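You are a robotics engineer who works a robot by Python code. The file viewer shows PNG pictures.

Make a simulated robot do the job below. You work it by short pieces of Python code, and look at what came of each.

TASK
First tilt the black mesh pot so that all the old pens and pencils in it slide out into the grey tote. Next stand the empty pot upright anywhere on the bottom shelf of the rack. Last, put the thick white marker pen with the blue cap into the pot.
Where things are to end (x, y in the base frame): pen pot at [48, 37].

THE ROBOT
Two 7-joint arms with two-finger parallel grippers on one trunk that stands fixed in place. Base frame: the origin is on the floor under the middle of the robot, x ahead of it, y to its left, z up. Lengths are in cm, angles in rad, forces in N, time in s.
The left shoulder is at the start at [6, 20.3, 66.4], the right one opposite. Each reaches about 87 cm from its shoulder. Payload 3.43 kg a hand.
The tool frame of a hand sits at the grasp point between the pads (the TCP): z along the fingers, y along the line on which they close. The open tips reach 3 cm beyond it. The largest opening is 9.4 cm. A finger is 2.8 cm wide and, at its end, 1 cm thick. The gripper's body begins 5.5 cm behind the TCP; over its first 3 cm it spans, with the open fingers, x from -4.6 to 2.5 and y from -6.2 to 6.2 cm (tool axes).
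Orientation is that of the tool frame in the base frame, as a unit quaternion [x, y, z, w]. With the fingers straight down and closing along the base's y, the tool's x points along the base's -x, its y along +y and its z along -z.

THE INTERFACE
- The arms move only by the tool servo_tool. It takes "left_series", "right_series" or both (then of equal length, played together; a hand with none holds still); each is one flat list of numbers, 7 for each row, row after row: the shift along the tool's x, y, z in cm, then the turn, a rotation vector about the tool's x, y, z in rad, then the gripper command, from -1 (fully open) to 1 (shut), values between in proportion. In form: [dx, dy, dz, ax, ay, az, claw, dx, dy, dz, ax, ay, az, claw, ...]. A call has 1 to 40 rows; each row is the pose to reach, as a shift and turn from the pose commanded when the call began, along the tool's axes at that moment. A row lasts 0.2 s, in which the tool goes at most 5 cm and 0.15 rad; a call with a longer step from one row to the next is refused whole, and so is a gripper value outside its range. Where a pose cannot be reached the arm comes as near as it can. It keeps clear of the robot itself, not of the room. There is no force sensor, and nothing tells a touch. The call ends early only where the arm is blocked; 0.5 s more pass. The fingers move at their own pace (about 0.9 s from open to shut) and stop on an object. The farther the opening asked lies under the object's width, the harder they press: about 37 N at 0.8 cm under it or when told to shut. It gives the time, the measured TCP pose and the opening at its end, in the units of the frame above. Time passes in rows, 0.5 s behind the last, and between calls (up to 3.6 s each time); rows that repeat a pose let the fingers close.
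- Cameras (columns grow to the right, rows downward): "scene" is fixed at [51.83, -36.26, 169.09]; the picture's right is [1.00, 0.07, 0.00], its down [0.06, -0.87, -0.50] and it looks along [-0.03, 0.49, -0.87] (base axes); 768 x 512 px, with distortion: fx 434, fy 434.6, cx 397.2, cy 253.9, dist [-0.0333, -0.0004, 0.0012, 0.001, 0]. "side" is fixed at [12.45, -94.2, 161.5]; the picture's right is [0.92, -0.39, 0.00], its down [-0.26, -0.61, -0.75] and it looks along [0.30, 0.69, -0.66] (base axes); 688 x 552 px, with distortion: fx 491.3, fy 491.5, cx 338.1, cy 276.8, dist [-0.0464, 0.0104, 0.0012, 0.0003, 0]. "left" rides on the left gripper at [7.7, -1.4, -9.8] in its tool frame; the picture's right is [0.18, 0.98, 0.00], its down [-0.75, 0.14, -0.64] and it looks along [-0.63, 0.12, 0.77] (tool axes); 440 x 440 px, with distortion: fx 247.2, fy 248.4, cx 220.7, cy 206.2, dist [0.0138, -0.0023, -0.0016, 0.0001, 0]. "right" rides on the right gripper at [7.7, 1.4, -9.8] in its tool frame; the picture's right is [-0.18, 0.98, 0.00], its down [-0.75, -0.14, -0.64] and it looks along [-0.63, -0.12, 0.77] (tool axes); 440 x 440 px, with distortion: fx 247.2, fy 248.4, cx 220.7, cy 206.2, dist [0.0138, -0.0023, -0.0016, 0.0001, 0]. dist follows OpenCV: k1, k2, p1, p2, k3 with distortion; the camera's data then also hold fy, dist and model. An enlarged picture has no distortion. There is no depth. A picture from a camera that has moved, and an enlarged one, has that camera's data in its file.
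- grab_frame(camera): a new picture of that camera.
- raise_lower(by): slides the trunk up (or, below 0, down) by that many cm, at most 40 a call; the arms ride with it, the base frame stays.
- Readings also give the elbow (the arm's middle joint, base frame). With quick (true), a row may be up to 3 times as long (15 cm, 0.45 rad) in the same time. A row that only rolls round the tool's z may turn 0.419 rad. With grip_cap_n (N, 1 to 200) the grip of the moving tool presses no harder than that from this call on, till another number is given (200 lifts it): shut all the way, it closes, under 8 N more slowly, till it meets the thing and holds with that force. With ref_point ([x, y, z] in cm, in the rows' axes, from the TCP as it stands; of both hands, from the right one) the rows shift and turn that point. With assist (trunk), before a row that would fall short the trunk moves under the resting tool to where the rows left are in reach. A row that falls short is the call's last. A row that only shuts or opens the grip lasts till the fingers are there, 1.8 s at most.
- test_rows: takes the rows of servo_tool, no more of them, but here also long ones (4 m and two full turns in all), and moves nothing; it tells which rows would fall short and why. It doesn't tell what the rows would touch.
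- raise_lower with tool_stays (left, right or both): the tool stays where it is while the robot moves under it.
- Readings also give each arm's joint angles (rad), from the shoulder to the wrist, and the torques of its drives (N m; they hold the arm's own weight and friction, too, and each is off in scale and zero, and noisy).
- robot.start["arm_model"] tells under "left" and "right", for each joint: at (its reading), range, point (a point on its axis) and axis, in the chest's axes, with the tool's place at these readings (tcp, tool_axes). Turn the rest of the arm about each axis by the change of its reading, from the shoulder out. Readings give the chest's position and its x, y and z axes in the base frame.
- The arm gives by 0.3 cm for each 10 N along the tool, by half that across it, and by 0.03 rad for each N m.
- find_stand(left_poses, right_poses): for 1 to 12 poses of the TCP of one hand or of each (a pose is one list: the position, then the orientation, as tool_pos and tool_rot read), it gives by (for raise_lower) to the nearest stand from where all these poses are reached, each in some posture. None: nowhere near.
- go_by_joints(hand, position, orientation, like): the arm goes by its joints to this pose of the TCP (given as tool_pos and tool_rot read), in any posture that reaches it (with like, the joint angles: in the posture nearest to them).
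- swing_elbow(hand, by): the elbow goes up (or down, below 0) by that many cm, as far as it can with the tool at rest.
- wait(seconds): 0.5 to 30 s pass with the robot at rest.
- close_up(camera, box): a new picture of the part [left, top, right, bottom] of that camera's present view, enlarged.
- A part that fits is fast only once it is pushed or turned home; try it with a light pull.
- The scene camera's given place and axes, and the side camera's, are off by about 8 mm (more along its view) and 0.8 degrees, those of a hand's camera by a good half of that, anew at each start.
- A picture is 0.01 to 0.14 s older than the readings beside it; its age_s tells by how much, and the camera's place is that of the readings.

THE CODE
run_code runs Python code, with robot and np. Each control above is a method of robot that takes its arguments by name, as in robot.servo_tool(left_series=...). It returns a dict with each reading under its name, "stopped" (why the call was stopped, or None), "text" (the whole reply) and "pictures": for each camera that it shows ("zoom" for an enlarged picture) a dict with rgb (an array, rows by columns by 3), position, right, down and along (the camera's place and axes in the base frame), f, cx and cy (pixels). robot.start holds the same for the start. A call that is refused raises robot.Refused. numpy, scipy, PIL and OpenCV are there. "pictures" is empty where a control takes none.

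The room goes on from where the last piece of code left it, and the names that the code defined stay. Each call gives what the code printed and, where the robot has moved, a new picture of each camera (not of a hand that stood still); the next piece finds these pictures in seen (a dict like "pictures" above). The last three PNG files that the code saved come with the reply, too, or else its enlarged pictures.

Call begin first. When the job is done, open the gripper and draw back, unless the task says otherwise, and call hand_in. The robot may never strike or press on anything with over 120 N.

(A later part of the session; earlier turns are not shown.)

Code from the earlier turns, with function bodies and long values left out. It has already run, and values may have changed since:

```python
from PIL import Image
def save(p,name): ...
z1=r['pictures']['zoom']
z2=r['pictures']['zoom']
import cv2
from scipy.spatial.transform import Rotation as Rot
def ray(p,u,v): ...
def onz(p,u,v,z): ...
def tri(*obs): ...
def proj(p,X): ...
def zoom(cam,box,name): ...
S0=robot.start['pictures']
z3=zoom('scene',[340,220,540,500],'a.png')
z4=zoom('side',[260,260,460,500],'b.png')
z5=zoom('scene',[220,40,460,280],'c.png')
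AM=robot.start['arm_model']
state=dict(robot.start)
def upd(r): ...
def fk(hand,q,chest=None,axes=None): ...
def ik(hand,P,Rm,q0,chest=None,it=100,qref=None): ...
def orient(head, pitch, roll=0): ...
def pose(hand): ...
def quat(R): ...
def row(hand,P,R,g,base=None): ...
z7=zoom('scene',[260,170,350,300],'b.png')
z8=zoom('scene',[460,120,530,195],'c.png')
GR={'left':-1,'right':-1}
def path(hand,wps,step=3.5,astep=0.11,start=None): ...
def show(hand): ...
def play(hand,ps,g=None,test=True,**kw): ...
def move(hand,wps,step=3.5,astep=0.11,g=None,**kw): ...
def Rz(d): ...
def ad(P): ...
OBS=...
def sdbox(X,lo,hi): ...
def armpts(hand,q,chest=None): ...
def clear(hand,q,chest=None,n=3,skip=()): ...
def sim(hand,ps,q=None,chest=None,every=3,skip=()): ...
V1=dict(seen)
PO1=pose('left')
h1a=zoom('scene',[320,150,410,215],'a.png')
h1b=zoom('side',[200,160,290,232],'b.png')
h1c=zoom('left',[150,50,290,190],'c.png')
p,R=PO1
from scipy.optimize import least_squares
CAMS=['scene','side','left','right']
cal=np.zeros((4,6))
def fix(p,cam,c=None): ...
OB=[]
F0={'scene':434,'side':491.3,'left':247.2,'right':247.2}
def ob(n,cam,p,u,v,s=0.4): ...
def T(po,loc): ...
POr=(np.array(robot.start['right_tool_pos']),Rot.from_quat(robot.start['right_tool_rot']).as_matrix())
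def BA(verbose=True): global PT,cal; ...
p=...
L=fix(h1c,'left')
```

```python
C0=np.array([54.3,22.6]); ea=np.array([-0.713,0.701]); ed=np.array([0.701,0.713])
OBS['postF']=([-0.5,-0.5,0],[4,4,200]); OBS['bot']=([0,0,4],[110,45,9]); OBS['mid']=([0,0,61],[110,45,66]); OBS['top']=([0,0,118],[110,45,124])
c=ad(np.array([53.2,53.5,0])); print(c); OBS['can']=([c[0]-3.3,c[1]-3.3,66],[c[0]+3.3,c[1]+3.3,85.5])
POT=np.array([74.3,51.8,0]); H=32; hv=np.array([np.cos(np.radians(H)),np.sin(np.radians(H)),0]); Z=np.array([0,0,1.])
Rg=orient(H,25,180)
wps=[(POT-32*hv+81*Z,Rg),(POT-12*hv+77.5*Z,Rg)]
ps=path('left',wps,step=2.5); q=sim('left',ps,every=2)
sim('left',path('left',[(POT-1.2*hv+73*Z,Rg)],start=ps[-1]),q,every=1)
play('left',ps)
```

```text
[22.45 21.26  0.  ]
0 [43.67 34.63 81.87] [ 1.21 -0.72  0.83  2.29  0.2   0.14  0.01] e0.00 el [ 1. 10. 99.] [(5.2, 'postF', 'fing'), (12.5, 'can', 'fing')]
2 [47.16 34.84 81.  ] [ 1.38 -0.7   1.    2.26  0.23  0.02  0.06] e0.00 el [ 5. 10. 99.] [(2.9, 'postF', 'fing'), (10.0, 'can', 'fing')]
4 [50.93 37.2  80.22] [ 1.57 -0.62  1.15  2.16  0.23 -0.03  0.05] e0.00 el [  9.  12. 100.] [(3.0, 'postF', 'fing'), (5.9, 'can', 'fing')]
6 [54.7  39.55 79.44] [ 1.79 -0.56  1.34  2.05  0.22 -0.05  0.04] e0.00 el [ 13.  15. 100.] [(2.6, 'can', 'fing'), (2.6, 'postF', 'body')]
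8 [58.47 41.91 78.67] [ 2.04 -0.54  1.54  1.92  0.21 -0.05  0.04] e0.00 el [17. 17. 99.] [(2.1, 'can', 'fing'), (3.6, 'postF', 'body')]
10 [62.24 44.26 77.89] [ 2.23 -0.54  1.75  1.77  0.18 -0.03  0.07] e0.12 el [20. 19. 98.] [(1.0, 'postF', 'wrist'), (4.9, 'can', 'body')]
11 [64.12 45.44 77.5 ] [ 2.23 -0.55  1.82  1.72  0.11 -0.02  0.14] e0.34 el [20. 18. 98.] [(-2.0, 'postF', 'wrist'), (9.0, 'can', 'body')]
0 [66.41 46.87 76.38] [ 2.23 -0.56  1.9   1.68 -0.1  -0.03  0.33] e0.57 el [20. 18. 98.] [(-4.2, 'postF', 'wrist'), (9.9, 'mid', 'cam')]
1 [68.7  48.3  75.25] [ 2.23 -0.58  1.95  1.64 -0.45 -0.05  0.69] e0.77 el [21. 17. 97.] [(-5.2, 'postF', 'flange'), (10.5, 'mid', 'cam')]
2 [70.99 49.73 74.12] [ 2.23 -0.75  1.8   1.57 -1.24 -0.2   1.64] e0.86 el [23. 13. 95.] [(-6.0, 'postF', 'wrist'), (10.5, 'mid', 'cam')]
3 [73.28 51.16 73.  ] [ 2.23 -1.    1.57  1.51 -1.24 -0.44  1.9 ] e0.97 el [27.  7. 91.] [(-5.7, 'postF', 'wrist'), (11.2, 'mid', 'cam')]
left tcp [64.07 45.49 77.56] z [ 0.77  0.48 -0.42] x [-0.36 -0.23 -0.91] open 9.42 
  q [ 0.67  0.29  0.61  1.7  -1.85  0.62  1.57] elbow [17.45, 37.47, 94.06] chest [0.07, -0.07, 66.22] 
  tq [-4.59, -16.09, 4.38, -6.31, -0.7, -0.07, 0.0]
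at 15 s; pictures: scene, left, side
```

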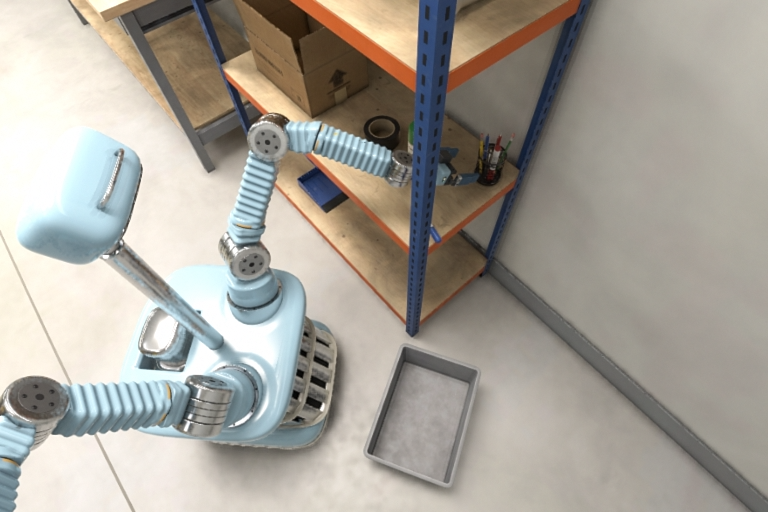

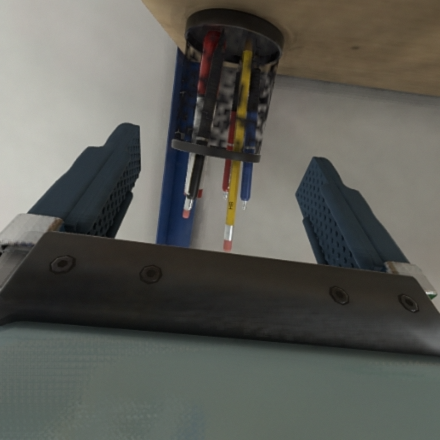

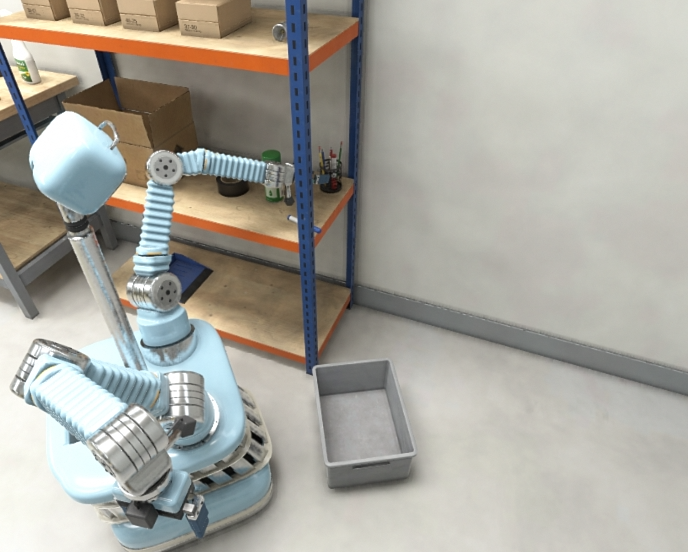

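```python
def ik(hand,P,Rm,q0,chest=None,it=100,mid=0.0):
    q=np.array(q0,float); rg=np.array(AM[hand]['range'])
    for k in range(it):
        p,R,pts,axs=fk(hand,q,chest)
        e=np.r_[(P-p)/30,Rot.from_matrix(Rm@R.T).as_rotvec()]
        if np.linalg.norm(e)<1e-4 and k>0: break
        J=np.vstack([np.cross(axs,p-pts).T/30,axs.T])
        s=(q-rg.mean(1))/(rg[:,1]-rg[:,0])*2
        W=np.diag(np.clip(1-s**4,0.002,1))
        Ji=W@J.T@np.linalg.inv(J@W@J.T+1e-4*np.eye(6))
        dq=Ji@e
        if k==0 and mid: dq+=(np.eye(7)-Ji@J)@(-mid*s**3)
        n=np.abs(dq).max()
        if n>0.2:dq*=0.2/n
        q=np.clip(q+dq,rg[:,0]+0.01,rg[:,1]-0.01)
    return q,np.linalg.norm(e)
V2=dict(seen);PO2=pose('left')
h2=zoom('left',[100,0,360,260],'a.png')
h2b=zoom('side',[240,130,350,240],'b.png')
im=np.ascontiguousarray(h2['rgb']).astype('uint8').copy(); L=fix(h2,'left')
for z,r in[(66,4.17),(75.7,4.17)]:
    for u,v in proj(L,[POT+[r*np.cos(t),r*np.sin(t),z] for t in np.linspace(0,6.28,40)]): cv2.circle(im,(int(round(u)),int(round(v))),1,(255,0,255),-1)
for loc in[(1.4,4.7,3),(1.4,-4.7,3),(-1.4,4.7,3),(-1.4,-4.7,3)]:
    u,v=proj(L,T(PO2,loc))[0]; cv2.circle(im,(int(round(u)),int(round(v))),2,(0,255,0),-1)
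Image.fromarray(im).resize((880,880),Image.LANCZOS).save('c.png')
print(clear('left',state['left_joint angles']))
q=sim('left',path('left',[(POT-1.2*hv+73*Z,Rg)]),every=1)
```

```text
[(1.8, 'can', 'body'), (4.1, 'postF', 'wrist'), (6.9, 'mid', 'cam')]
0 [66.37 46.91 76.42] [ 0.66  0.38  0.6   1.6  -1.87  0.61  1.53] e0.00 el [20. 38. 92.] [(2.3, 'can', 'body'), (4.1, 'postF', 'wrist')]
1 [68.68 48.33 75.28] [ 0.65  0.47  0.58  1.5  -1.87  0.61  1.48] e0.00 el [22. 39. 91.] [(3.0, 'can', 'body'), (4.4, 'mid', 'cam')]
2 [70.98 49.75 74.14] [ 0.63  0.55  0.57  1.38 -1.86  0.6   1.42] e0.00 el [24. 40. 89.] [(3.3, 'can', 'wrist'), (3.3, 'mid', 'cam')]
3 [73.28 51.16 73.  ] [ 0.61  0.64  0.57  1.25 -1.83  0.58  1.34] e0.00 el [26. 40. 86.] [(2.2, 'mid', 'cam'), (2.8, 'can', 'fore')]
at 15 s; pictures: a.png, b.png, c.png
```

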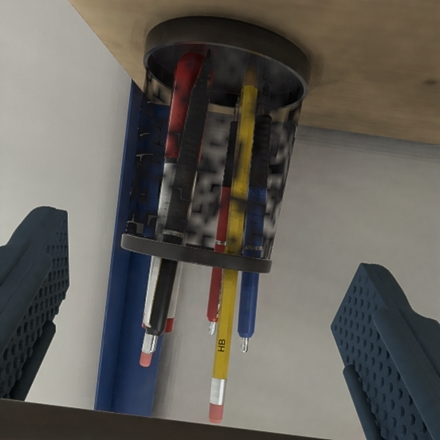

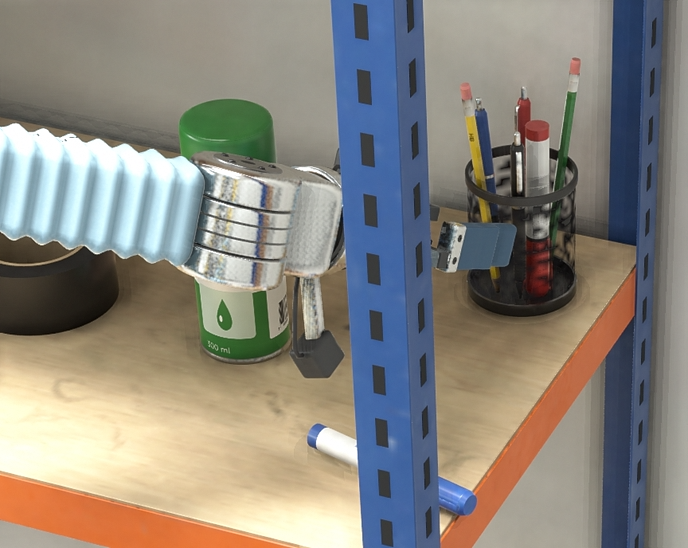

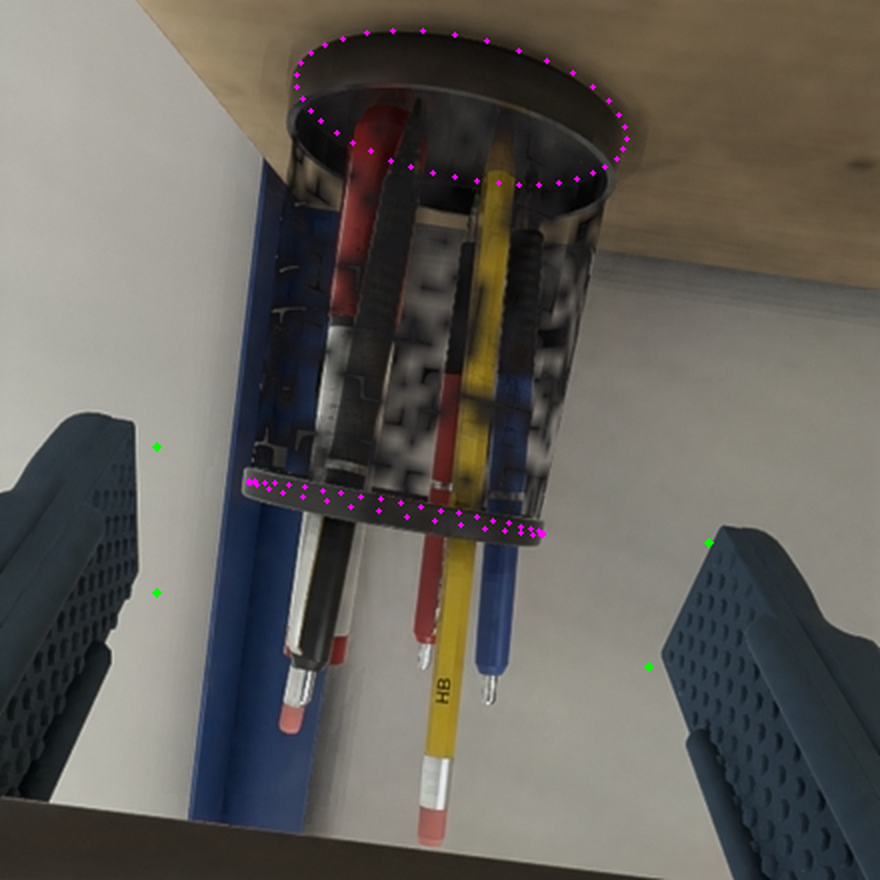

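```python
move('left',[(POT-5*hv+74.8*Z,Rg)],step=1.5)
move('left',[(POT-1.2*hv+73*Z,Rg)],step=0.8)
print(clear('left',state['left_joint angles']))
h3=zoom('side',[250,135,350,235],'a.png')
h3b=zoom('scene',[440,115,530,200],'b.png')
```

```text
left tcp [70.37 49.29 74.78] z [ 0.77  0.48 -0.42] x [-0.36 -0.22 -0.91] open 9.42 
  q [ 0.62  0.52  0.56  1.42 -1.85  0.6   1.43] elbow [23.03, 39.12, 89.68] chest [0.21, -0.02, 66.21] 
  tq [-5.65, -19.06, 4.86, -6.03, -0.65, -0.11, -0.02]
left tcp [73.22 50.92 72.95] z [ 0.77  0.48 -0.42] x [-0.36 -0.22 -0.91] open 9.42 
  q [ 0.6   0.63  0.55  1.27 -1.84  0.58  1.35] elbow [26.01, 39.83, 86.82] chest [0.21, -0.02, 66.21] 
  tq [-6.27, -20.08, 4.76, -5.84, -0.65, -0.33, 0.01]
[(2.2, 'mid', 'cam'), (3.1, 'can', 'fore'), (4.8, 'postB', 'fing')]
at 18 s; pictures: scene, left, side, a.png, b.png
```

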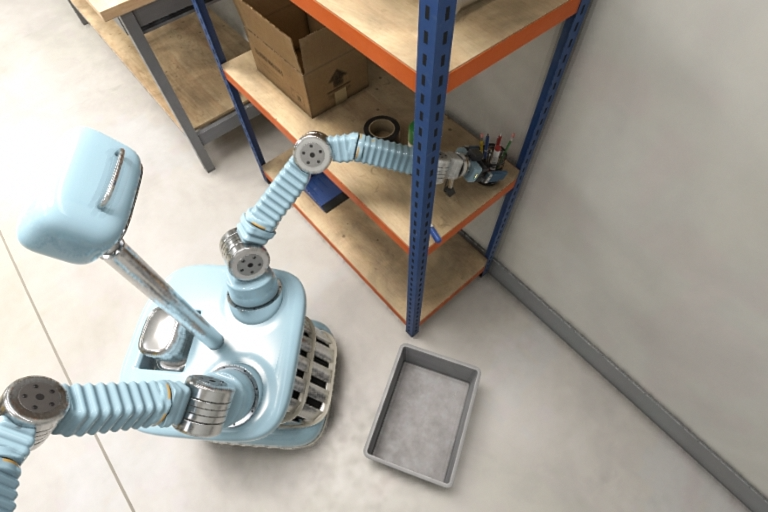

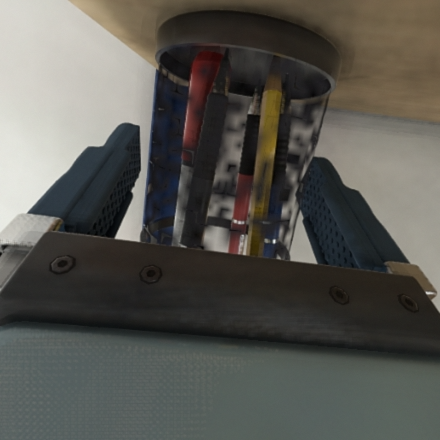

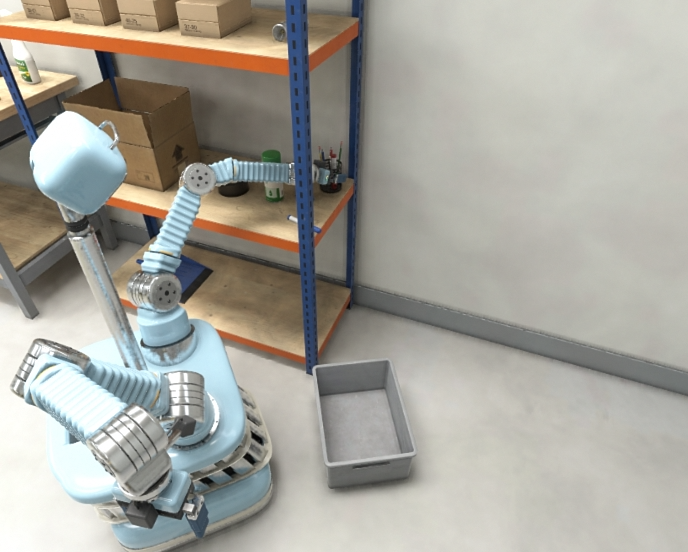

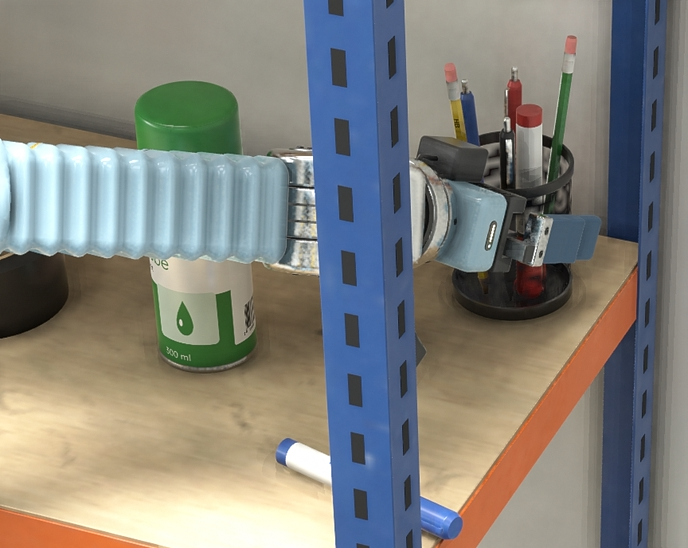

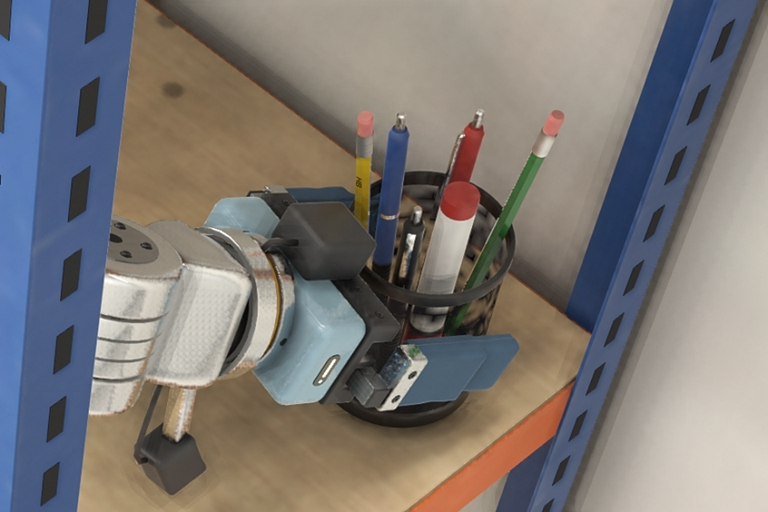

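```python
def grip(hand,g,n=3,**kw):
    GR[hand]=g
    r=upd(robot.servo_tool(**{hand+'_series':[0,0,0,0,0,0,g]*n},**kw)); print(r['stopped'],'opening',r[hand+'_opening'])
move('left',[(POT-1.0*hv+73*Z,Rg)],step=0.8)
grip('left',1,5,grip_cap_n=20)
POg=pose('left'); show('left')
potloc=POg[1].T@(POT+66*Z-POg[0]); potax=POg[1].T@Z; print(potloc,potax)
Vg=robot.grab_frame(camera='left')['pictures']['left']; save(Vg,'a.png')
move('left',[(POg[0]+3*Z,Rg)],step=0.8)
h3=zoom('side',[250,135,350,235],'b.png')
```

```text
left tcp [73.39 51.4  73.03] z [ 0.77  0.48 -0.42] x [-0.35 -0.23 -0.91] open 9.42 
  q [ 0.6   0.64  0.55  1.25 -1.83  0.57  1.35] elbow [25.71, 39.91, 86.56] chest [0.21, -0.01, 66.21] 
  tq [-6.52, -20.77, 5.0, -5.71, -0.62, -0.29, 0.02]
None opening 8.32
left tcp [73.42 51.43 73.08] z [ 0.77  0.48 -0.42] x [-0.35 -0.23 -0.91] open 8.32 
  q [ 0.6   0.64  0.55  1.25 -1.82  0.57  1.33] elbow [25.71, 39.91, 86.56] chest [0.22, -0.01, 66.2] 
  tq [-6.74, -21.04, 5.07, -6.38, -0.65, -0.25, -0.06]
[ 6.03 -0.1   3.84] [-0.91 -0.01 -0.42]
left tcp [73.25 51.38 76.02] z [ 0.76  0.49 -0.42] x [-0.36 -0.22 -0.91] open 8.32 
  q [ 0.58  0.61  0.56  1.2  -1.72  0.61  1.22] elbow [25.44, 39.11, 87.32] chest [0.22, -0.01, 66.2] 
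  tq [-7.12, -21.67, 5.0, -6.41, -0.81, -0.53, 0.01]
at 22 s; pictures: scene, left, side, a.png, b.png
```

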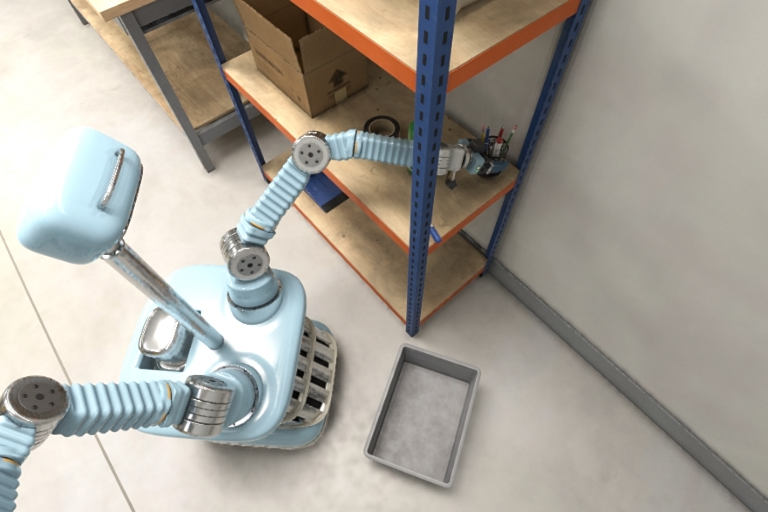

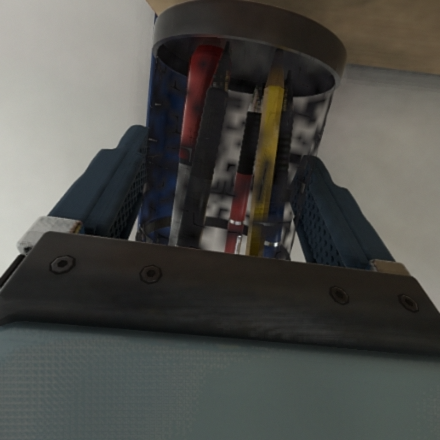

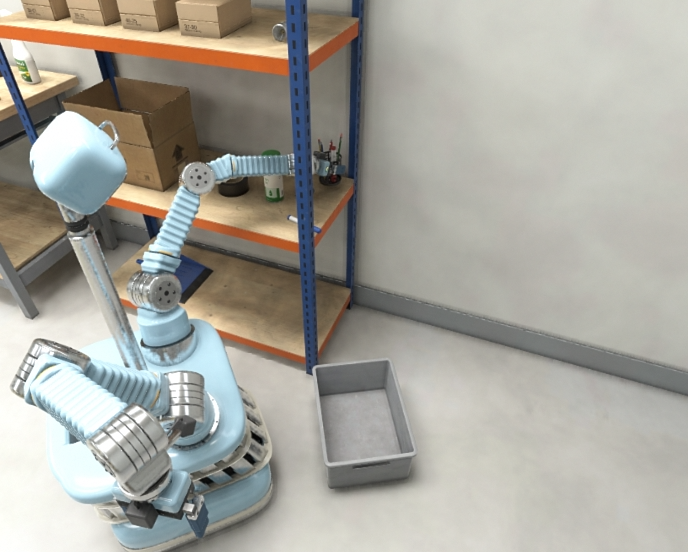

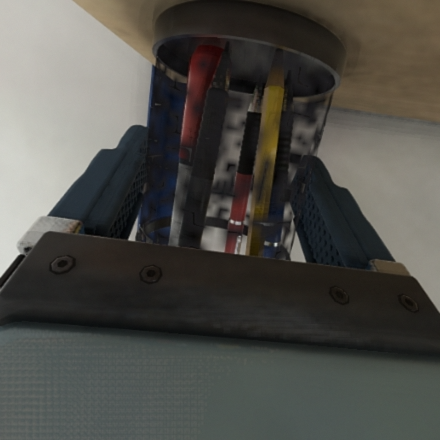

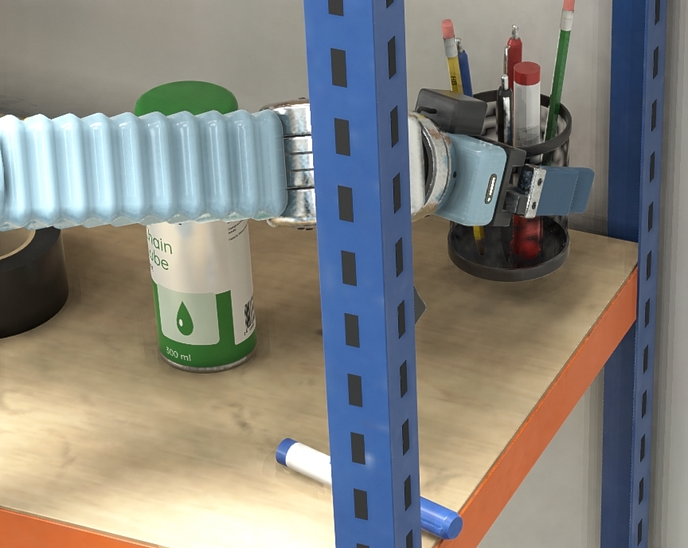

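```python
wps=[(POT-4*hv+82*Z,Rg),(POT-14*hv+85*Z,Rg),(POT-30*hv+85*Z,Rg),([41,32.5,86],orient(25,25,180))]
ps=path('left',wps,step=2.2); q=sim('left',ps,every=2)
ok=True;q=state['left_joint angles']
def minclear(hand,ps,q=None,chest=None,skip=()):
    q=state[hand+'_joint angles'] if q is None else q; m=[]
    for P,Rm in ps:
        q,e=ik(hand,P,Rm,q,chest); m.append(clear(hand,q,chest,1,skip)[0])
    return min(m)
mc=minclear('left',ps); print(mc)
if mc[0]>1.2: play('left',ps)
```

```text
0 [72.66 50.96 77.52] [ 0.59  0.59  0.58  1.21 -1.68  0.62  1.19] e0.00 el [25. 39. 88.] [(2.9, 'can', 'wrist'), (5.0, 'postB', 'fing')]
2 [71.49 50.11 80.5 ] [ 0.59  0.53  0.61  1.23 -1.61  0.65  1.13] e0.00 el [24. 39. 90.] [(3.8, 'can', 'body'), (5.6, 'postF', 'wrist')]
4 [69.21 48.62 82.6 ] [ 0.6   0.44  0.62  1.32 -1.58  0.66  1.15] e0.00 el [22. 38. 92.] [(3.2, 'can', 'body'), (4.2, 'postF', 'wrist')]
6 [65.82 46.5  83.8 ] [ 0.63  0.31  0.63  1.48 -1.58  0.66  1.23] e0.00 el [18. 37. 94.] [(2.5, 'can', 'body'), (3.4, 'postF', 'wrist')]
8 [62.43 44.38 85.  ] [ 0.65  0.19  0.65  1.61 -1.55  0.65  1.28] e0.00 el [15. 35. 96.] [(2.7, 'can', 'fing'), (4.1, 'postF', 'wrist')]
10 [59.04 42.26 85.  ] [ 0.67  0.07  0.65  1.76 -1.55  0.63  1.36] e0.00 el [12. 33. 98.] [(2.2, 'can', 'fing'), (4.0, 'postF', 'body')]
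12 [55.64 40.14 85.  ] [ 0.68 -0.05  0.65  1.89 -1.53  0.6   1.42] e0.00 el [ 8. 31. 99.] [(2.2, 'can', 'fing'), (2.5, 'postF', 'body')]
14 [52.25 38.02 85.  ] [ 0.67 -0.17  0.64  2.01 -1.49  0.58  1.46] e0.00 el [  5.  29. 100.] [(2.8, 'postF', 'fing'), (4.6, 'can', 'fing')]
16 [48.86 35.9  85.  ] [ 0.64 -0.29  0.63  2.11 -1.44  0.56  1.47] e0.00 el [  2.  26. 100.] [(3.0, 'postF', 'fing'), (8.1, 'can', 'fing')]
18 [44.93 34.2  85.5 ] [ 0.56 -0.44  0.53  2.21 -1.29  0.47  1.32] e0.00 el [-3. 24. 99.] [(4.0, 'postF', 'fing'), (11.7, 'can', 'fing')]
20 [41.  32.5 86. ] [ 0.41 -0.57  0.42  2.29 -1.13  0.45  1.13] e0.00 el [-8. 24. 98.] [(5.9, 'postF', 'fing'), (15.4, 'can', 'fing')]
(2.2, 'can', 'fing')
left tcp [41.11 32.84 86.12] z [ 0.82  0.38 -0.43] x [-0.38 -0.19 -0.9 ] open 8.32 
  q [ 0.41 -0.56  0.42  2.28 -1.1   0.45  1.1 ] elbow [-7.55, 23.8, 97.91] chest [-0.01, -0.15, 66.31] 
  tq [-0.63, -2.64, 1.58, -8.27, -0.6, -0.74, 0.01]
at 27 s; pictures: scene, left, side
```

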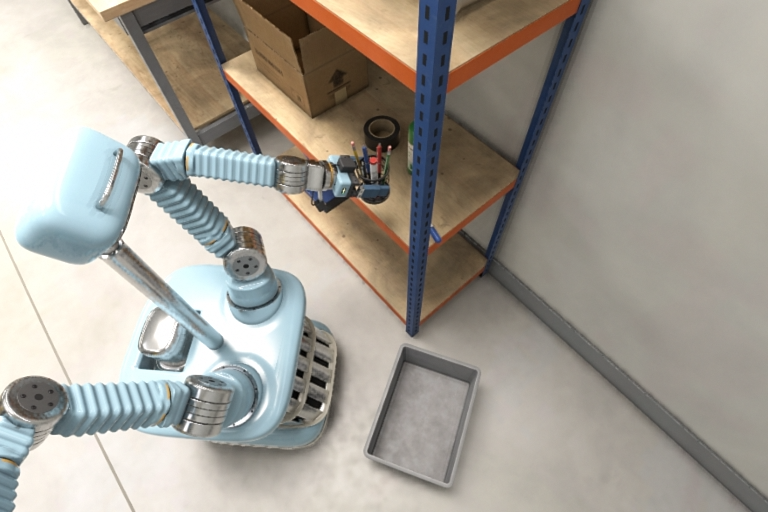

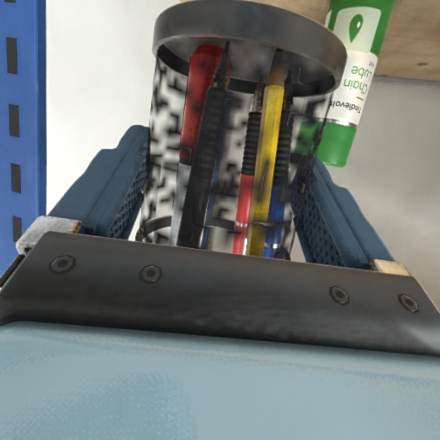

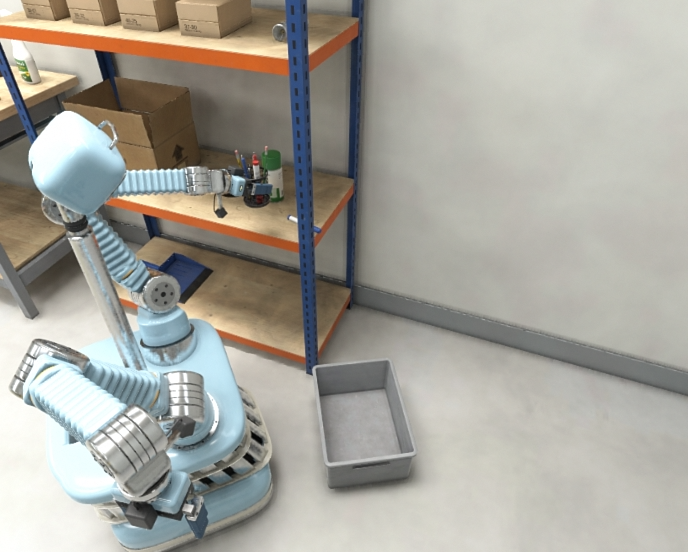

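```python
def arc(ang,r,z): return np.array([6+r*np.cos(np.radians(ang)),20.3+r*np.sin(np.radians(ang)),z])
wps=[(arc(5,35,86),orient(5,25,180)),(arc(-15,35,86),orient(-17,25,180)),(arc(-28,40,84),orient(-28,25,180))]
ps=path('left',wps,step=2.5); q=sim('left',ps,every=2)
ps2=path('left',[(arc(-28,52,65),orient(-28,25,180)),(arc(-28,58,48),orient(-28,25,180))],step=2.5,start=ps[-1]); q=sim('left',ps2,q,every=2)
# postures at the pour / place poses
rng=np.random.default_rng(0)
def sols(P,Rm,chest,n=60,hand='left'):
    rg=np.array(AM[hand]['range']);out=[]
    for _ in range(n):
        q,e=ik(hand,np.array(P,float),Rm,rng.uniform(rg[:,0],rg[:,1])*0.8,chest,it=60)
        if e<1e-3: out.append((round(float(np.max(np.abs(q-rg.mean(1))/(rg[:,1]-rg[:,0])*2)),2),q,fk(hand,q,chest)[2][3],clear(hand,q,chest,1)[0]))
    return sorted(out,key=lambda x:x[0])
ch=[0,0,50]
print('pour');[print(*s) for s in sols([61,-3,22],orient(-22,25,180),ch)[:8]]
print('place');[print(*s) for s in sols([47.3,36.3,16],orient(40,25,180),ch)[:8]]
```

```text
0 [41.05 30.47 86.09] [ 0.35 -0.56  0.4   2.3  -1.07  0.42  1.05] e0.00 el [-8. 24. 98.] [(5.4, 'postF', 'fing'), (16.5, 'can', 'fing')]
2 [40.93 25.72 86.03] [ 0.19 -0.56  0.37  2.33 -0.99  0.4   0.94] e0.00 el [-9. 27. 97.] [(7.2, 'postF', 'fing'), (18.1, 'mid', 'fing')]
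4 [40.65 20.93 86.  ] [ 0.05 -0.54  0.35  2.34 -0.92  0.38  0.85] e0.00 el [-9. 29. 96.] [(7.5, 'postF', 'fing'), (18.7, 'mid', 'fing')]
6 [40.23 16.08 86.  ] [-0.07 -0.5   0.34  2.34 -0.87  0.36  0.78] e0.00 el [-8. 31. 96.] [(8.0, 'postF', 'fing'), (20.0, 'mid', 'fing')]
8 [39.81 11.24 86.  ] [-0.18 -0.45  0.34  2.34 -0.82  0.34  0.72] e0.00 el [-6. 32. 97.] [(11.0, 'postF', 'fing'), (21.7, 'mid', 'fing')]
10 [40.41  7.35 85.2 ] [-0.12 -0.37  0.45  2.33 -0.88  0.28  0.8 ] e0.00 el [-4. 31. 98.] [(13.3, 'postF', 'fing'), (22.5, 'mid', 'fing')]
12 [41.02  3.47 84.4 ] [-0.02 -0.3   0.6   2.31 -0.98  0.22  0.91] e0.00 el [-1. 30. 99.] [(16.0, 'postF', 'fing'), (23.8, 'mid', 'fing')]
13 [41.32  1.52 84.  ] [ 0.06 -0.26  0.7   2.3  -1.05  0.2   0.99] e0.00 el [ 0. 29. 99.] [(17.6, 'postF', 'fing'), (24.7, 'mid', 'fing')]
0 [42.5   0.9  81.89] [ 0.43 -0.28  1.01  2.32 -1.36  0.08  1.32] e0.00 el [  0.  26. 100.] [(17.6, 'postF', 'fing'), (23.4, 'mid', 'fing')]
2 [44.85 -0.36 77.67] [ 1.07 -0.63  1.4   2.35 -1.09 -0.37  1.23] e0.00 el [-0. 12. 99.] [(17.6, 'postF', 'fing'), (21.4, 'mid', 'fing')]
4 [47.2  -1.61 73.44] [ 1.3  -0.79  1.57  2.35 -0.88 -0.56  1.12] e0.00 el [ 3.  5. 98.] [(17.4, 'postF', 'body'), (20.1, 'mid', 'fing')]
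6 [49.56 -2.86 69.22] [ 1.47 -0.93  1.71  2.33 -0.72 -0.69  1.06] e0.00 el [ 7.  1. 95.] [(17.3, 'postF', 'body'), (18.9, 'mid', 'body')]
8 [51.91 -4.11 65.  ] [ 1.6  -1.06  1.82  2.28 -0.59 -0.78  1.03] e0.00 el [10. -3. 92.] [(17.5, 'postF', 'body'), (18.3, 'mid', 'body')]
10 [53.24 -4.82 60.75] [ 1.69 -1.17  1.91  2.25 -0.47 -0.86  1.  ] e0.00 el [13. -5. 89.] [(17.7, 'postF', 'body'), (18.4, 'mid', 'body')]
12 [54.56 -5.52 56.5 ] [ 1.77 -1.27  2.    2.2  -0.36 -0.91  0.96] e0.00 el [16. -7. 85.] [(18.1, 'postF', 'body'), (18.7, 'mid', 'wrist')]
14 [55.89 -6.23 52.25] [ 1.85 -1.36  2.08  2.13 -0.26 -0.94  0.91] e0.00 el [18. -8. 82.] [(17.8, 'postF', 'wrist'), (18.4, 'mid', 'wrist')]
16 [57.21 -6.93 48.  ] [ 1.94 -1.43  2.17  2.05 -0.17 -0.95  0.84] e0.00 el [21. -8. 80.] [(17.5, 'postF', 'wrist'), (18.3, 'mid', 'wrist')]
pour
0.54 [-0.29  1.25 -0.07  1.85  0.02 -0.98 -0.3 ] [38.31 14.09 60.41] (8.4, 'postF', 'elbow')
0.54 [-0.13  1.25  0.11  1.85  0.02 -0.99 -0.5 ] [39.31 18.41 58.75] (5.6, 'mid', 'elbow')
0.54 [-0.09  1.25  0.15  1.85  0.02 -0.99 -0.54] [39.46 19.35 58.26] (5.1, 'mid', 'elbow')
0.54 [-0.11  1.25  0.13  1.85  0.02 -0.99 -0.52] [39.38 18.82 58.54] (5.4, 'mid', 'elbow')
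0.57 [-0.57  1.31 -0.39  1.85  0.02 -0.98  0.06] [35.25  5.86 61.34] (13.5, 'postF', 'wrist')
0.59 [-0.64  1.34 -0.46  1.85  0.02 -0.97  0.16] [34.28  3.87 61.11] (13.5, 'postF', 'wrist')
0.61 [-0.69  1.36 -0.52  1.85  0.02 -0.97  0.22] [33.54  2.48 60.84] (13.5, 'postF', 'wrist')
0.65 [-0.8   1.44 -0.64  1.85  0.02 -0.97  0.39] [31.51 -0.89 59.7 ] (13.6, 'postF', 'wrist')
place
0.68 [-0.05  1.3  -0.45  2.17  0.53 -1.36  0.26] [39.94 22.12 55.73] (3.6, 'mid', 'elbow')
0.68 [-0.14  1.35 -0.53  2.17  0.55 -1.31  0.35] [40.03 19.07 55.33] (4.2, 'postF', 'fing')
0.68 [-0.22  1.4  -0.61  2.17  0.58 -1.25  0.45] [39.87 15.91 54.66] (4.2, 'postF', 'fing')
0.68 [-0.23  1.41 -0.61  2.17  0.58 -1.25  0.45] [39.87 15.82 54.63] (4.2, 'postF', 'fing')
0.69 [-0.37  1.52 -0.74  2.17  0.6  -1.14  0.62] [38.94 10.48 52.77] (4.2, 'postF', 'fing')
0.71 [ 0.08  1.25 -0.33  2.17  0.49 -1.43  0.14] [39.42 26.31 55.86] (1.7, 'mid', 'elbow')
0.71 [ 0.06  1.26 -0.35  2.17  0.49 -1.42  0.15] [39.5  25.81 55.87] (1.9, 'mid', 'elbow')
0.71 [-0.4   1.55 -0.77  2.17  0.6  -1.11  0.67] [38.51  8.99 52.08] (4.2, 'postF', 'fing')
at 27 s; pictures: none, as the robot has not moved
```

```python
play('left',ps)
def ikl(hand,P,Rm,like,chest=None):
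    rg=np.array(AM[hand]['range']); like=np.array(like,float)
    def f(q):
        p,R,_,_=fk(hand,q,chest); return np.r_[(P-p)*10,Rot.from_matrix(Rm@R.T).as_rotvec()*300,(q-like)]
    s=least_squares(f,np.clip(like,rg[:,0]+.03,rg[:,1]-.03),bounds=(rg[:,0]+.02,rg[:,1]-.02)); return s.x,np.linalg.norm(s.fun[:6])
def simj(hand,q1,q0=None,n=8,chest=None):
    q0=np.array(state[hand+'_joint angles'] if q0 is None else q0)
    for t in np.linspace(0,1,n+1):
        q=q0+(q1-q0)*t; p,R,pts,_=fk(hand,q,chest)
        print('%.2f'%t,p,'tilt %.0f'%np.degrees(np.arccos(np.clip((R@potax)[2],-1,1))),'el',pts[3].round(0),clear(hand,q,chest,2))
PB=arc(-28,55,64);RB=orient(-28,25,180)
qB,e=ikl('left',PB,RB,[-0.4,0.3,0.1,2.1,0,-0.5,0]);print(qB,e); simj('left',qB)
```

```text
left tcp [41.1   1.51 83.65] z [ 0.8  -0.43 -0.42] x [-0.37  0.2  -0.91] open 8.32 
  q [ 0.08 -0.27  0.72  2.31 -1.03  0.18  0.97] elbow [-0.44, 29.48, 98.89] chest [0.0, -0.16, 66.27] 
  tq [-1.73, -3.4, 0.98, -8.21, -0.19, -0.88, -0.03]
[-0.63  0.54 -0.15  2.19  0.23 -0.57 -0.39] 0.0057872359338677695
0.00 [40.98  1.37 83.78] tilt 1 el [-0. 29. 99.] [(17.9, 'postF', 'fing'), (24.8, 'mid', 'fing')]
0.12 [41.97 -0.57 82.36] tilt 5 el [ 3. 30. 99.] [(18.9, 'postF', 'fing'), (24.9, 'mid', 'fing')]
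0.25 [43.25 -2.43 80.89] tilt 10 el [ 7. 30. 99.] [(18.6, 'postF', 'body'), (25.1, 'mid', 'fing')]
0.38 [44.85 -4.07 79.17] tilt 13 el [10. 30. 99.] [(17.4, 'postF', 'wrist'), (24.0, 'mid', 'body')]
0.50 [46.74 -5.42 76.99] tilt 15 el [13. 28. 99.] [(16.6, 'postF', 'wrist'), (22.8, 'mid', 'body')]
0.62 [48.81 -6.35 74.26] tilt 15 el [17. 27. 99.] [(16.4, 'postF', 'wrist'), (21.6, 'mid', 'body')]
0.75 [50.89 -6.75 71.04] tilt 12 el [19. 24. 98.] [(16.6, 'postF', 'wrist'), (20.2, 'mid', 'wrist')]
0.88 [52.84 -6.51 67.51] tilt 7 el [21. 21. 97.] [(17.0, 'postF', 'wrist'), (19.3, 'mid', 'wrist')]
1.00 [54.56 -5.52 64.  ] tilt 0 el [23. 18. 96.] [(17.7, 'postF', 'wrist'), (18.9, 'mid', 'body')]
at 31 s; pictures: scene, left, side
```

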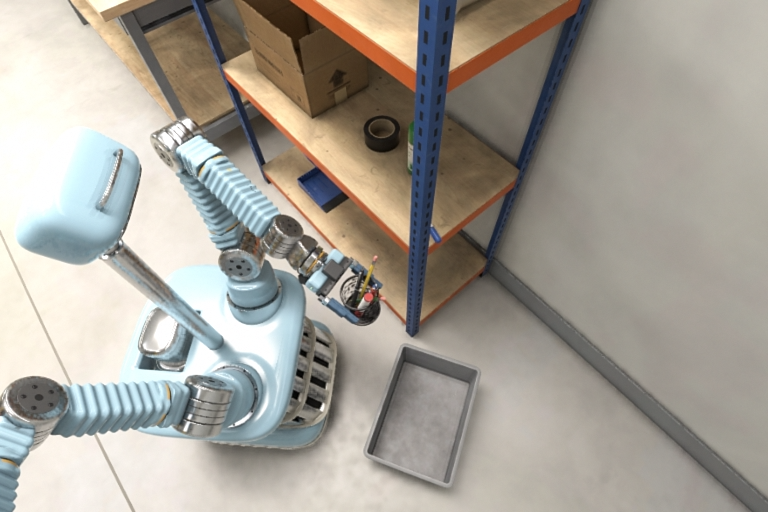

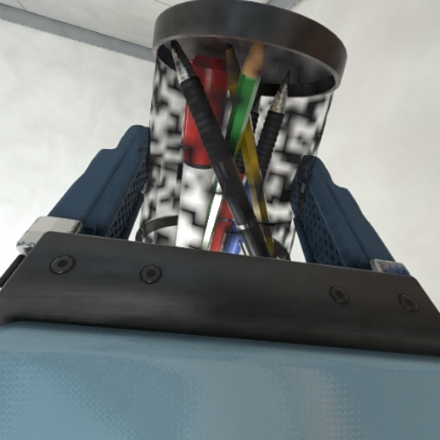

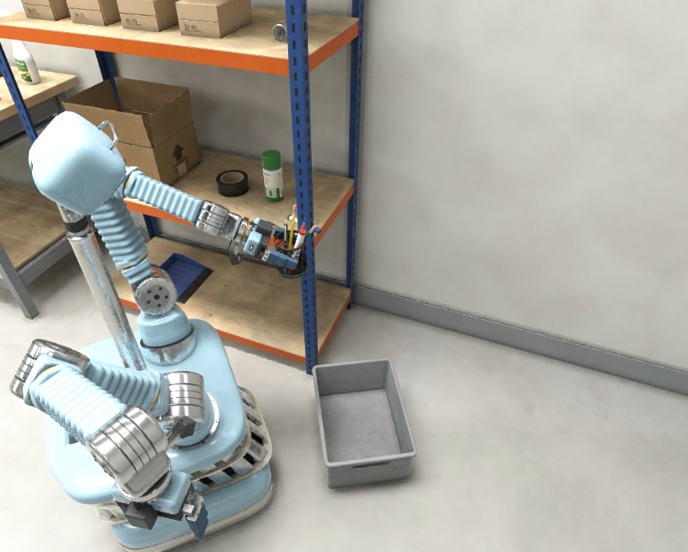

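```python
def gobj(hand,P,Rm,like):
    r=upd(robot.go_by_joints(hand=hand,position=[float(x) for x in P],orientation=quat(Rm),like=[float(x) for x in like])); print(r['stopped']); show(hand)
gobj('left',PB,RB,qB)
zz=zoom('scene',[360,280,490,410],'a.png')
TC=np.mean([PT[k] for k in('tNL','tNR','tSL','tSR')],0); print(TC)
```

```text
Traceback (most recent call last):
  File "code18", line 4, in <module>
    gobj('left',PB,RB,qB)
    ~~~~^^^^^^^^^^^^^^^^^
  File "code18", line 3, in gobj
    r=upd(robot.go_by_joints(hand=hand,position=[float(x) for x in P],orientation=quat(Rm),like=[float(x) for x in like])); print(r['stopped']); show(hand)
          ~~~~~~~~~~~~~~~~~~^^^^^^^^^^^^^^^^^^^^^^^^^^^^^^^^^^^^^^^^^^^^^^^^^^^^^^^^^^^^^^^^^^^^^^^^^^^^^^^^^^^^^^^^^^^^^
Refused: it found no way there; nothing moved
at 31 s; pictures: scene, side
```

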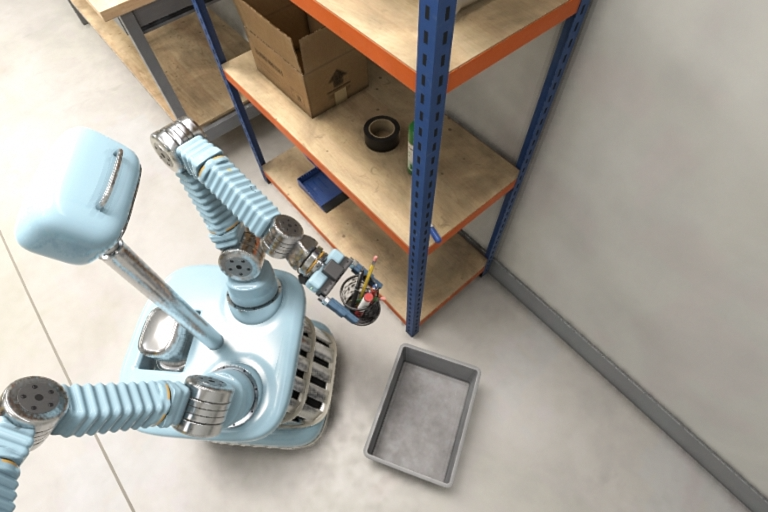

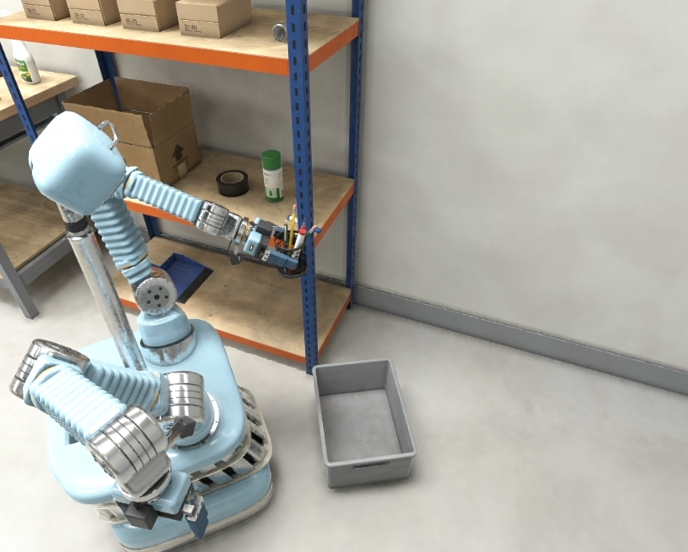

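```python
def jpath(hand,q1,q0=None,n=14,chest=None):
    q0=np.array(state[hand+'_joint angles'] if q0 is None else q0)
    return [fk(hand,q0+(q1-q0)*t,chest)[:2] for t in np.linspace(0,1,n+1)[1:]]
print('joint-like'); q=sim('left',jpath('left',qB),every=2)
print('out then down')
ps=path('left',[(arc(-30,52,82),orient(-33,25,180)),(arc(-28,57,64),orient(-30,25,180))],step=2.5); q=sim('left',ps,every=2)
print('out then down 2')
ps=path('left',[(arc(-30,48,84),orient(-38,33,180)),(arc(-30,58,78),orient(-38,30,180)),(arc(-28,57,64),orient(-30,25,180))],step=2.5); q=sim('left',ps,every=2)
```

```text
joint-like
0 [41.52  0.26 82.96] [ 0.   -0.21  0.64  2.3  -0.97  0.14  0.9 ] e0.00 el [ 2. 30. 99.] [(18.6, 'postF', 'fing'), (24.8, 'mid', 'fing')]
2 [42.85 -1.91 81.33] [-0.12 -0.09  0.49  2.28 -0.9   0.03  0.82] e0.00 el [ 6. 30. 99.] [(18.7, 'postF', 'body'), (25.1, 'mid', 'fing')]
4 [44.6  -3.86 79.44] [ 0.24  0.03  0.84  2.26 -0.43 -0.08  0.33] e0.00 el [10. 30. 99.] [(17.6, 'postF', 'wrist'), (24.0, 'top', 'elbow')]
6 [46.74 -5.42 76.99] [ 0.03  0.16  0.62  2.25 -0.14 -0.18  0.01] e0.00 el [14. 30. 98.] [(16.7, 'postF', 'wrist'), (22.6, 'top', 'elbow')]
8 [49.11 -6.44 73.83] [-0.13  0.28  0.45  2.23 -0.01 -0.29 -0.16] e0.00 el [18. 28. 98.] [(16.5, 'postF', 'wrist'), (21.4, 'mid', 'wrist')]
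10 [51.46 -6.75 70.05] [-0.26  0.38  0.29  2.21  0.12 -0.41 -0.32] e0.00 el [21. 26. 97.] [(16.9, 'postF', 'wrist'), (19.9, 'mid', 'wrist')]
12 [53.61 -6.18 65.98] [-0.38  0.49  0.15  2.19  0.26 -0.54 -0.48] e0.00 el [24. 23. 96.] [(17.5, 'postF', 'wrist'), (19.1, 'mid', 'wrist')]
13 [54.56 -5.52 64.  ] [-0.44  0.54  0.08  2.19  0.34 -0.6  -0.57] e0.00 el [25. 21. 95.] [(17.9, 'postF', 'wrist'), (18.9, 'mid', 'body')]
out then down
0 [43.09  0.07 83.32] [ 0.27 -0.2   0.9   2.26 -1.19  0.16  1.11] e0.00 el [  2.  28. 100.] [(18.0, 'postF', 'fing'), (24.8, 'mid', 'fing')]
2 [47.06 -2.82 82.66] [ 0.49  0.1   1.24  2.15 -1.6   0.37  1.38] e0.00 el [12. 31. 99.] [(18.1, 'postF', 'body'), (23.1, 'top', 'elbow')]
4 [51.03 -5.7  82.  ] [ 0.33  0.38  1.19  2.02 -1.72  0.55  1.33] e0.00 el [20. 32. 95.] [(18.7, 'postF', 'fore'), (21.8, 'top', 'elbow')]
6 [52.36 -5.89 77.5 ] [ 0.3   0.48  1.13  2.08 -1.97  0.6   1.52] e0.00 el [23. 32. 94.] [(17.2, 'postF', 'fore'), (21.9, 'top', 'elbow')]
8 [53.68 -6.08 73.  ] [ 0.29  0.61  1.09  2.11 -2.18  0.69  1.64] e0.00 el [27. 32. 91.] [(15.0, 'postF', 'fore'), (19.0, 'mid', 'elbow')]
10 [55.   -6.27 68.5 ] [ 0.29  0.74  1.05  2.12 -2.35  0.77  1.7 ] e0.00 el [30. 32. 88.] [(13.0, 'postF', 'fore'), (14.9, 'mid', 'elbow')]
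12 [56.33 -6.46 64.  ] [ 0.3   0.88  1.    2.11 -2.49  0.84  1.74] e0.00 el [33. 32. 84.] [(10.7, 'mid', 'elbow'), (10.8, 'postF', 'fore')]
out then down 2
0 [42.72  0.21 83.74] [-0.   -0.16  0.66  2.23 -0.97  0.23  0.85] e0.00 el [ 3. 30. 99.] [(18.1, 'postF', 'fing'), (25.0, 'mid', 'fing')]
2 [45.95 -2.4  83.91] [-0.1   0.    0.58  2.07 -0.77  0.32  0.56] e0.00 el [ 9. 30. 99.] [(17.8, 'postF', 'body'), (24.6, 'top', 'elbow')]
4 [49.3 -4.7 82.8] [-0.14  0.15  0.56  1.96 -0.83  0.34  0.55] e0.00 el [14. 29. 99.] [(17.4, 'postF', 'wrist'), (23.0, 'top', 'elbow')]
6 [52.77 -6.7  80.4 ] [-0.24  0.28  0.44  1.91 -1.07  0.28  0.75] e0.00 el [18. 27. 98.] [(16.7, 'postF', 'wrist'), (22.6, 'top', 'elbow')]
8 [56.23 -8.7  78.  ] [-0.34  0.39  0.3   1.83 -1.28  0.22  0.94] e0.00 el [21. 24. 97.] [(16.7, 'postF', 'wrist'), (23.0, 'top', 'elbow')]
10 [56.26 -7.95 73.33] [-0.31  0.44  0.3   1.95 -2.15  0.25  1.81] e0.00 el [22. 24. 96.] [(17.1, 'postF', 'fore'), (22.6, 'mid', 'wrist')]
12 [56.3  -7.21 68.67] [-0.1   0.54  0.52  2.05 -2.45  0.47  2.03] e0.00 el [26. 26. 94.] [(15.7, 'postF', 'fore'), (20.1, 'mid', 'wrist')]
14 [56.33 -6.46 64.  ] [ 0.01  0.67  0.61  2.11 -2.62  0.66  2.11] e0.00 el [30. 27. 91.] [(14.0, 'postF', 'fore'), (18.6, 'mid', 'wrist')]
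at 31 s; pictures: none, as the robot has not moved
```

```python
play('left',jpath('left',qB,n=22))
TC=np.mean([PT[k] for k in('tNL','tNR','tSL','tSR')],0); print(TC)
zz=zoom('scene',[350,280,490,420],'a.png')
```

```text
left tcp [54.68 -5.61 64.14] z [ 0.8  -0.42 -0.43] x [-0.38  0.2  -0.9 ] open 8.32 
  q [-0.16  0.57  0.42  2.18  0.51 -0.67 -0.85] elbow [26.71, 24.94, 93.47] chest [-0.04, 0.08, 66.35] 
  tq [-6.05, -14.87, 4.7, -5.41, -0.6, -0.97, -0.05]
[59.69 -9.02 16.77]
at 37 s; pictures: scene, left, side, a.png
```

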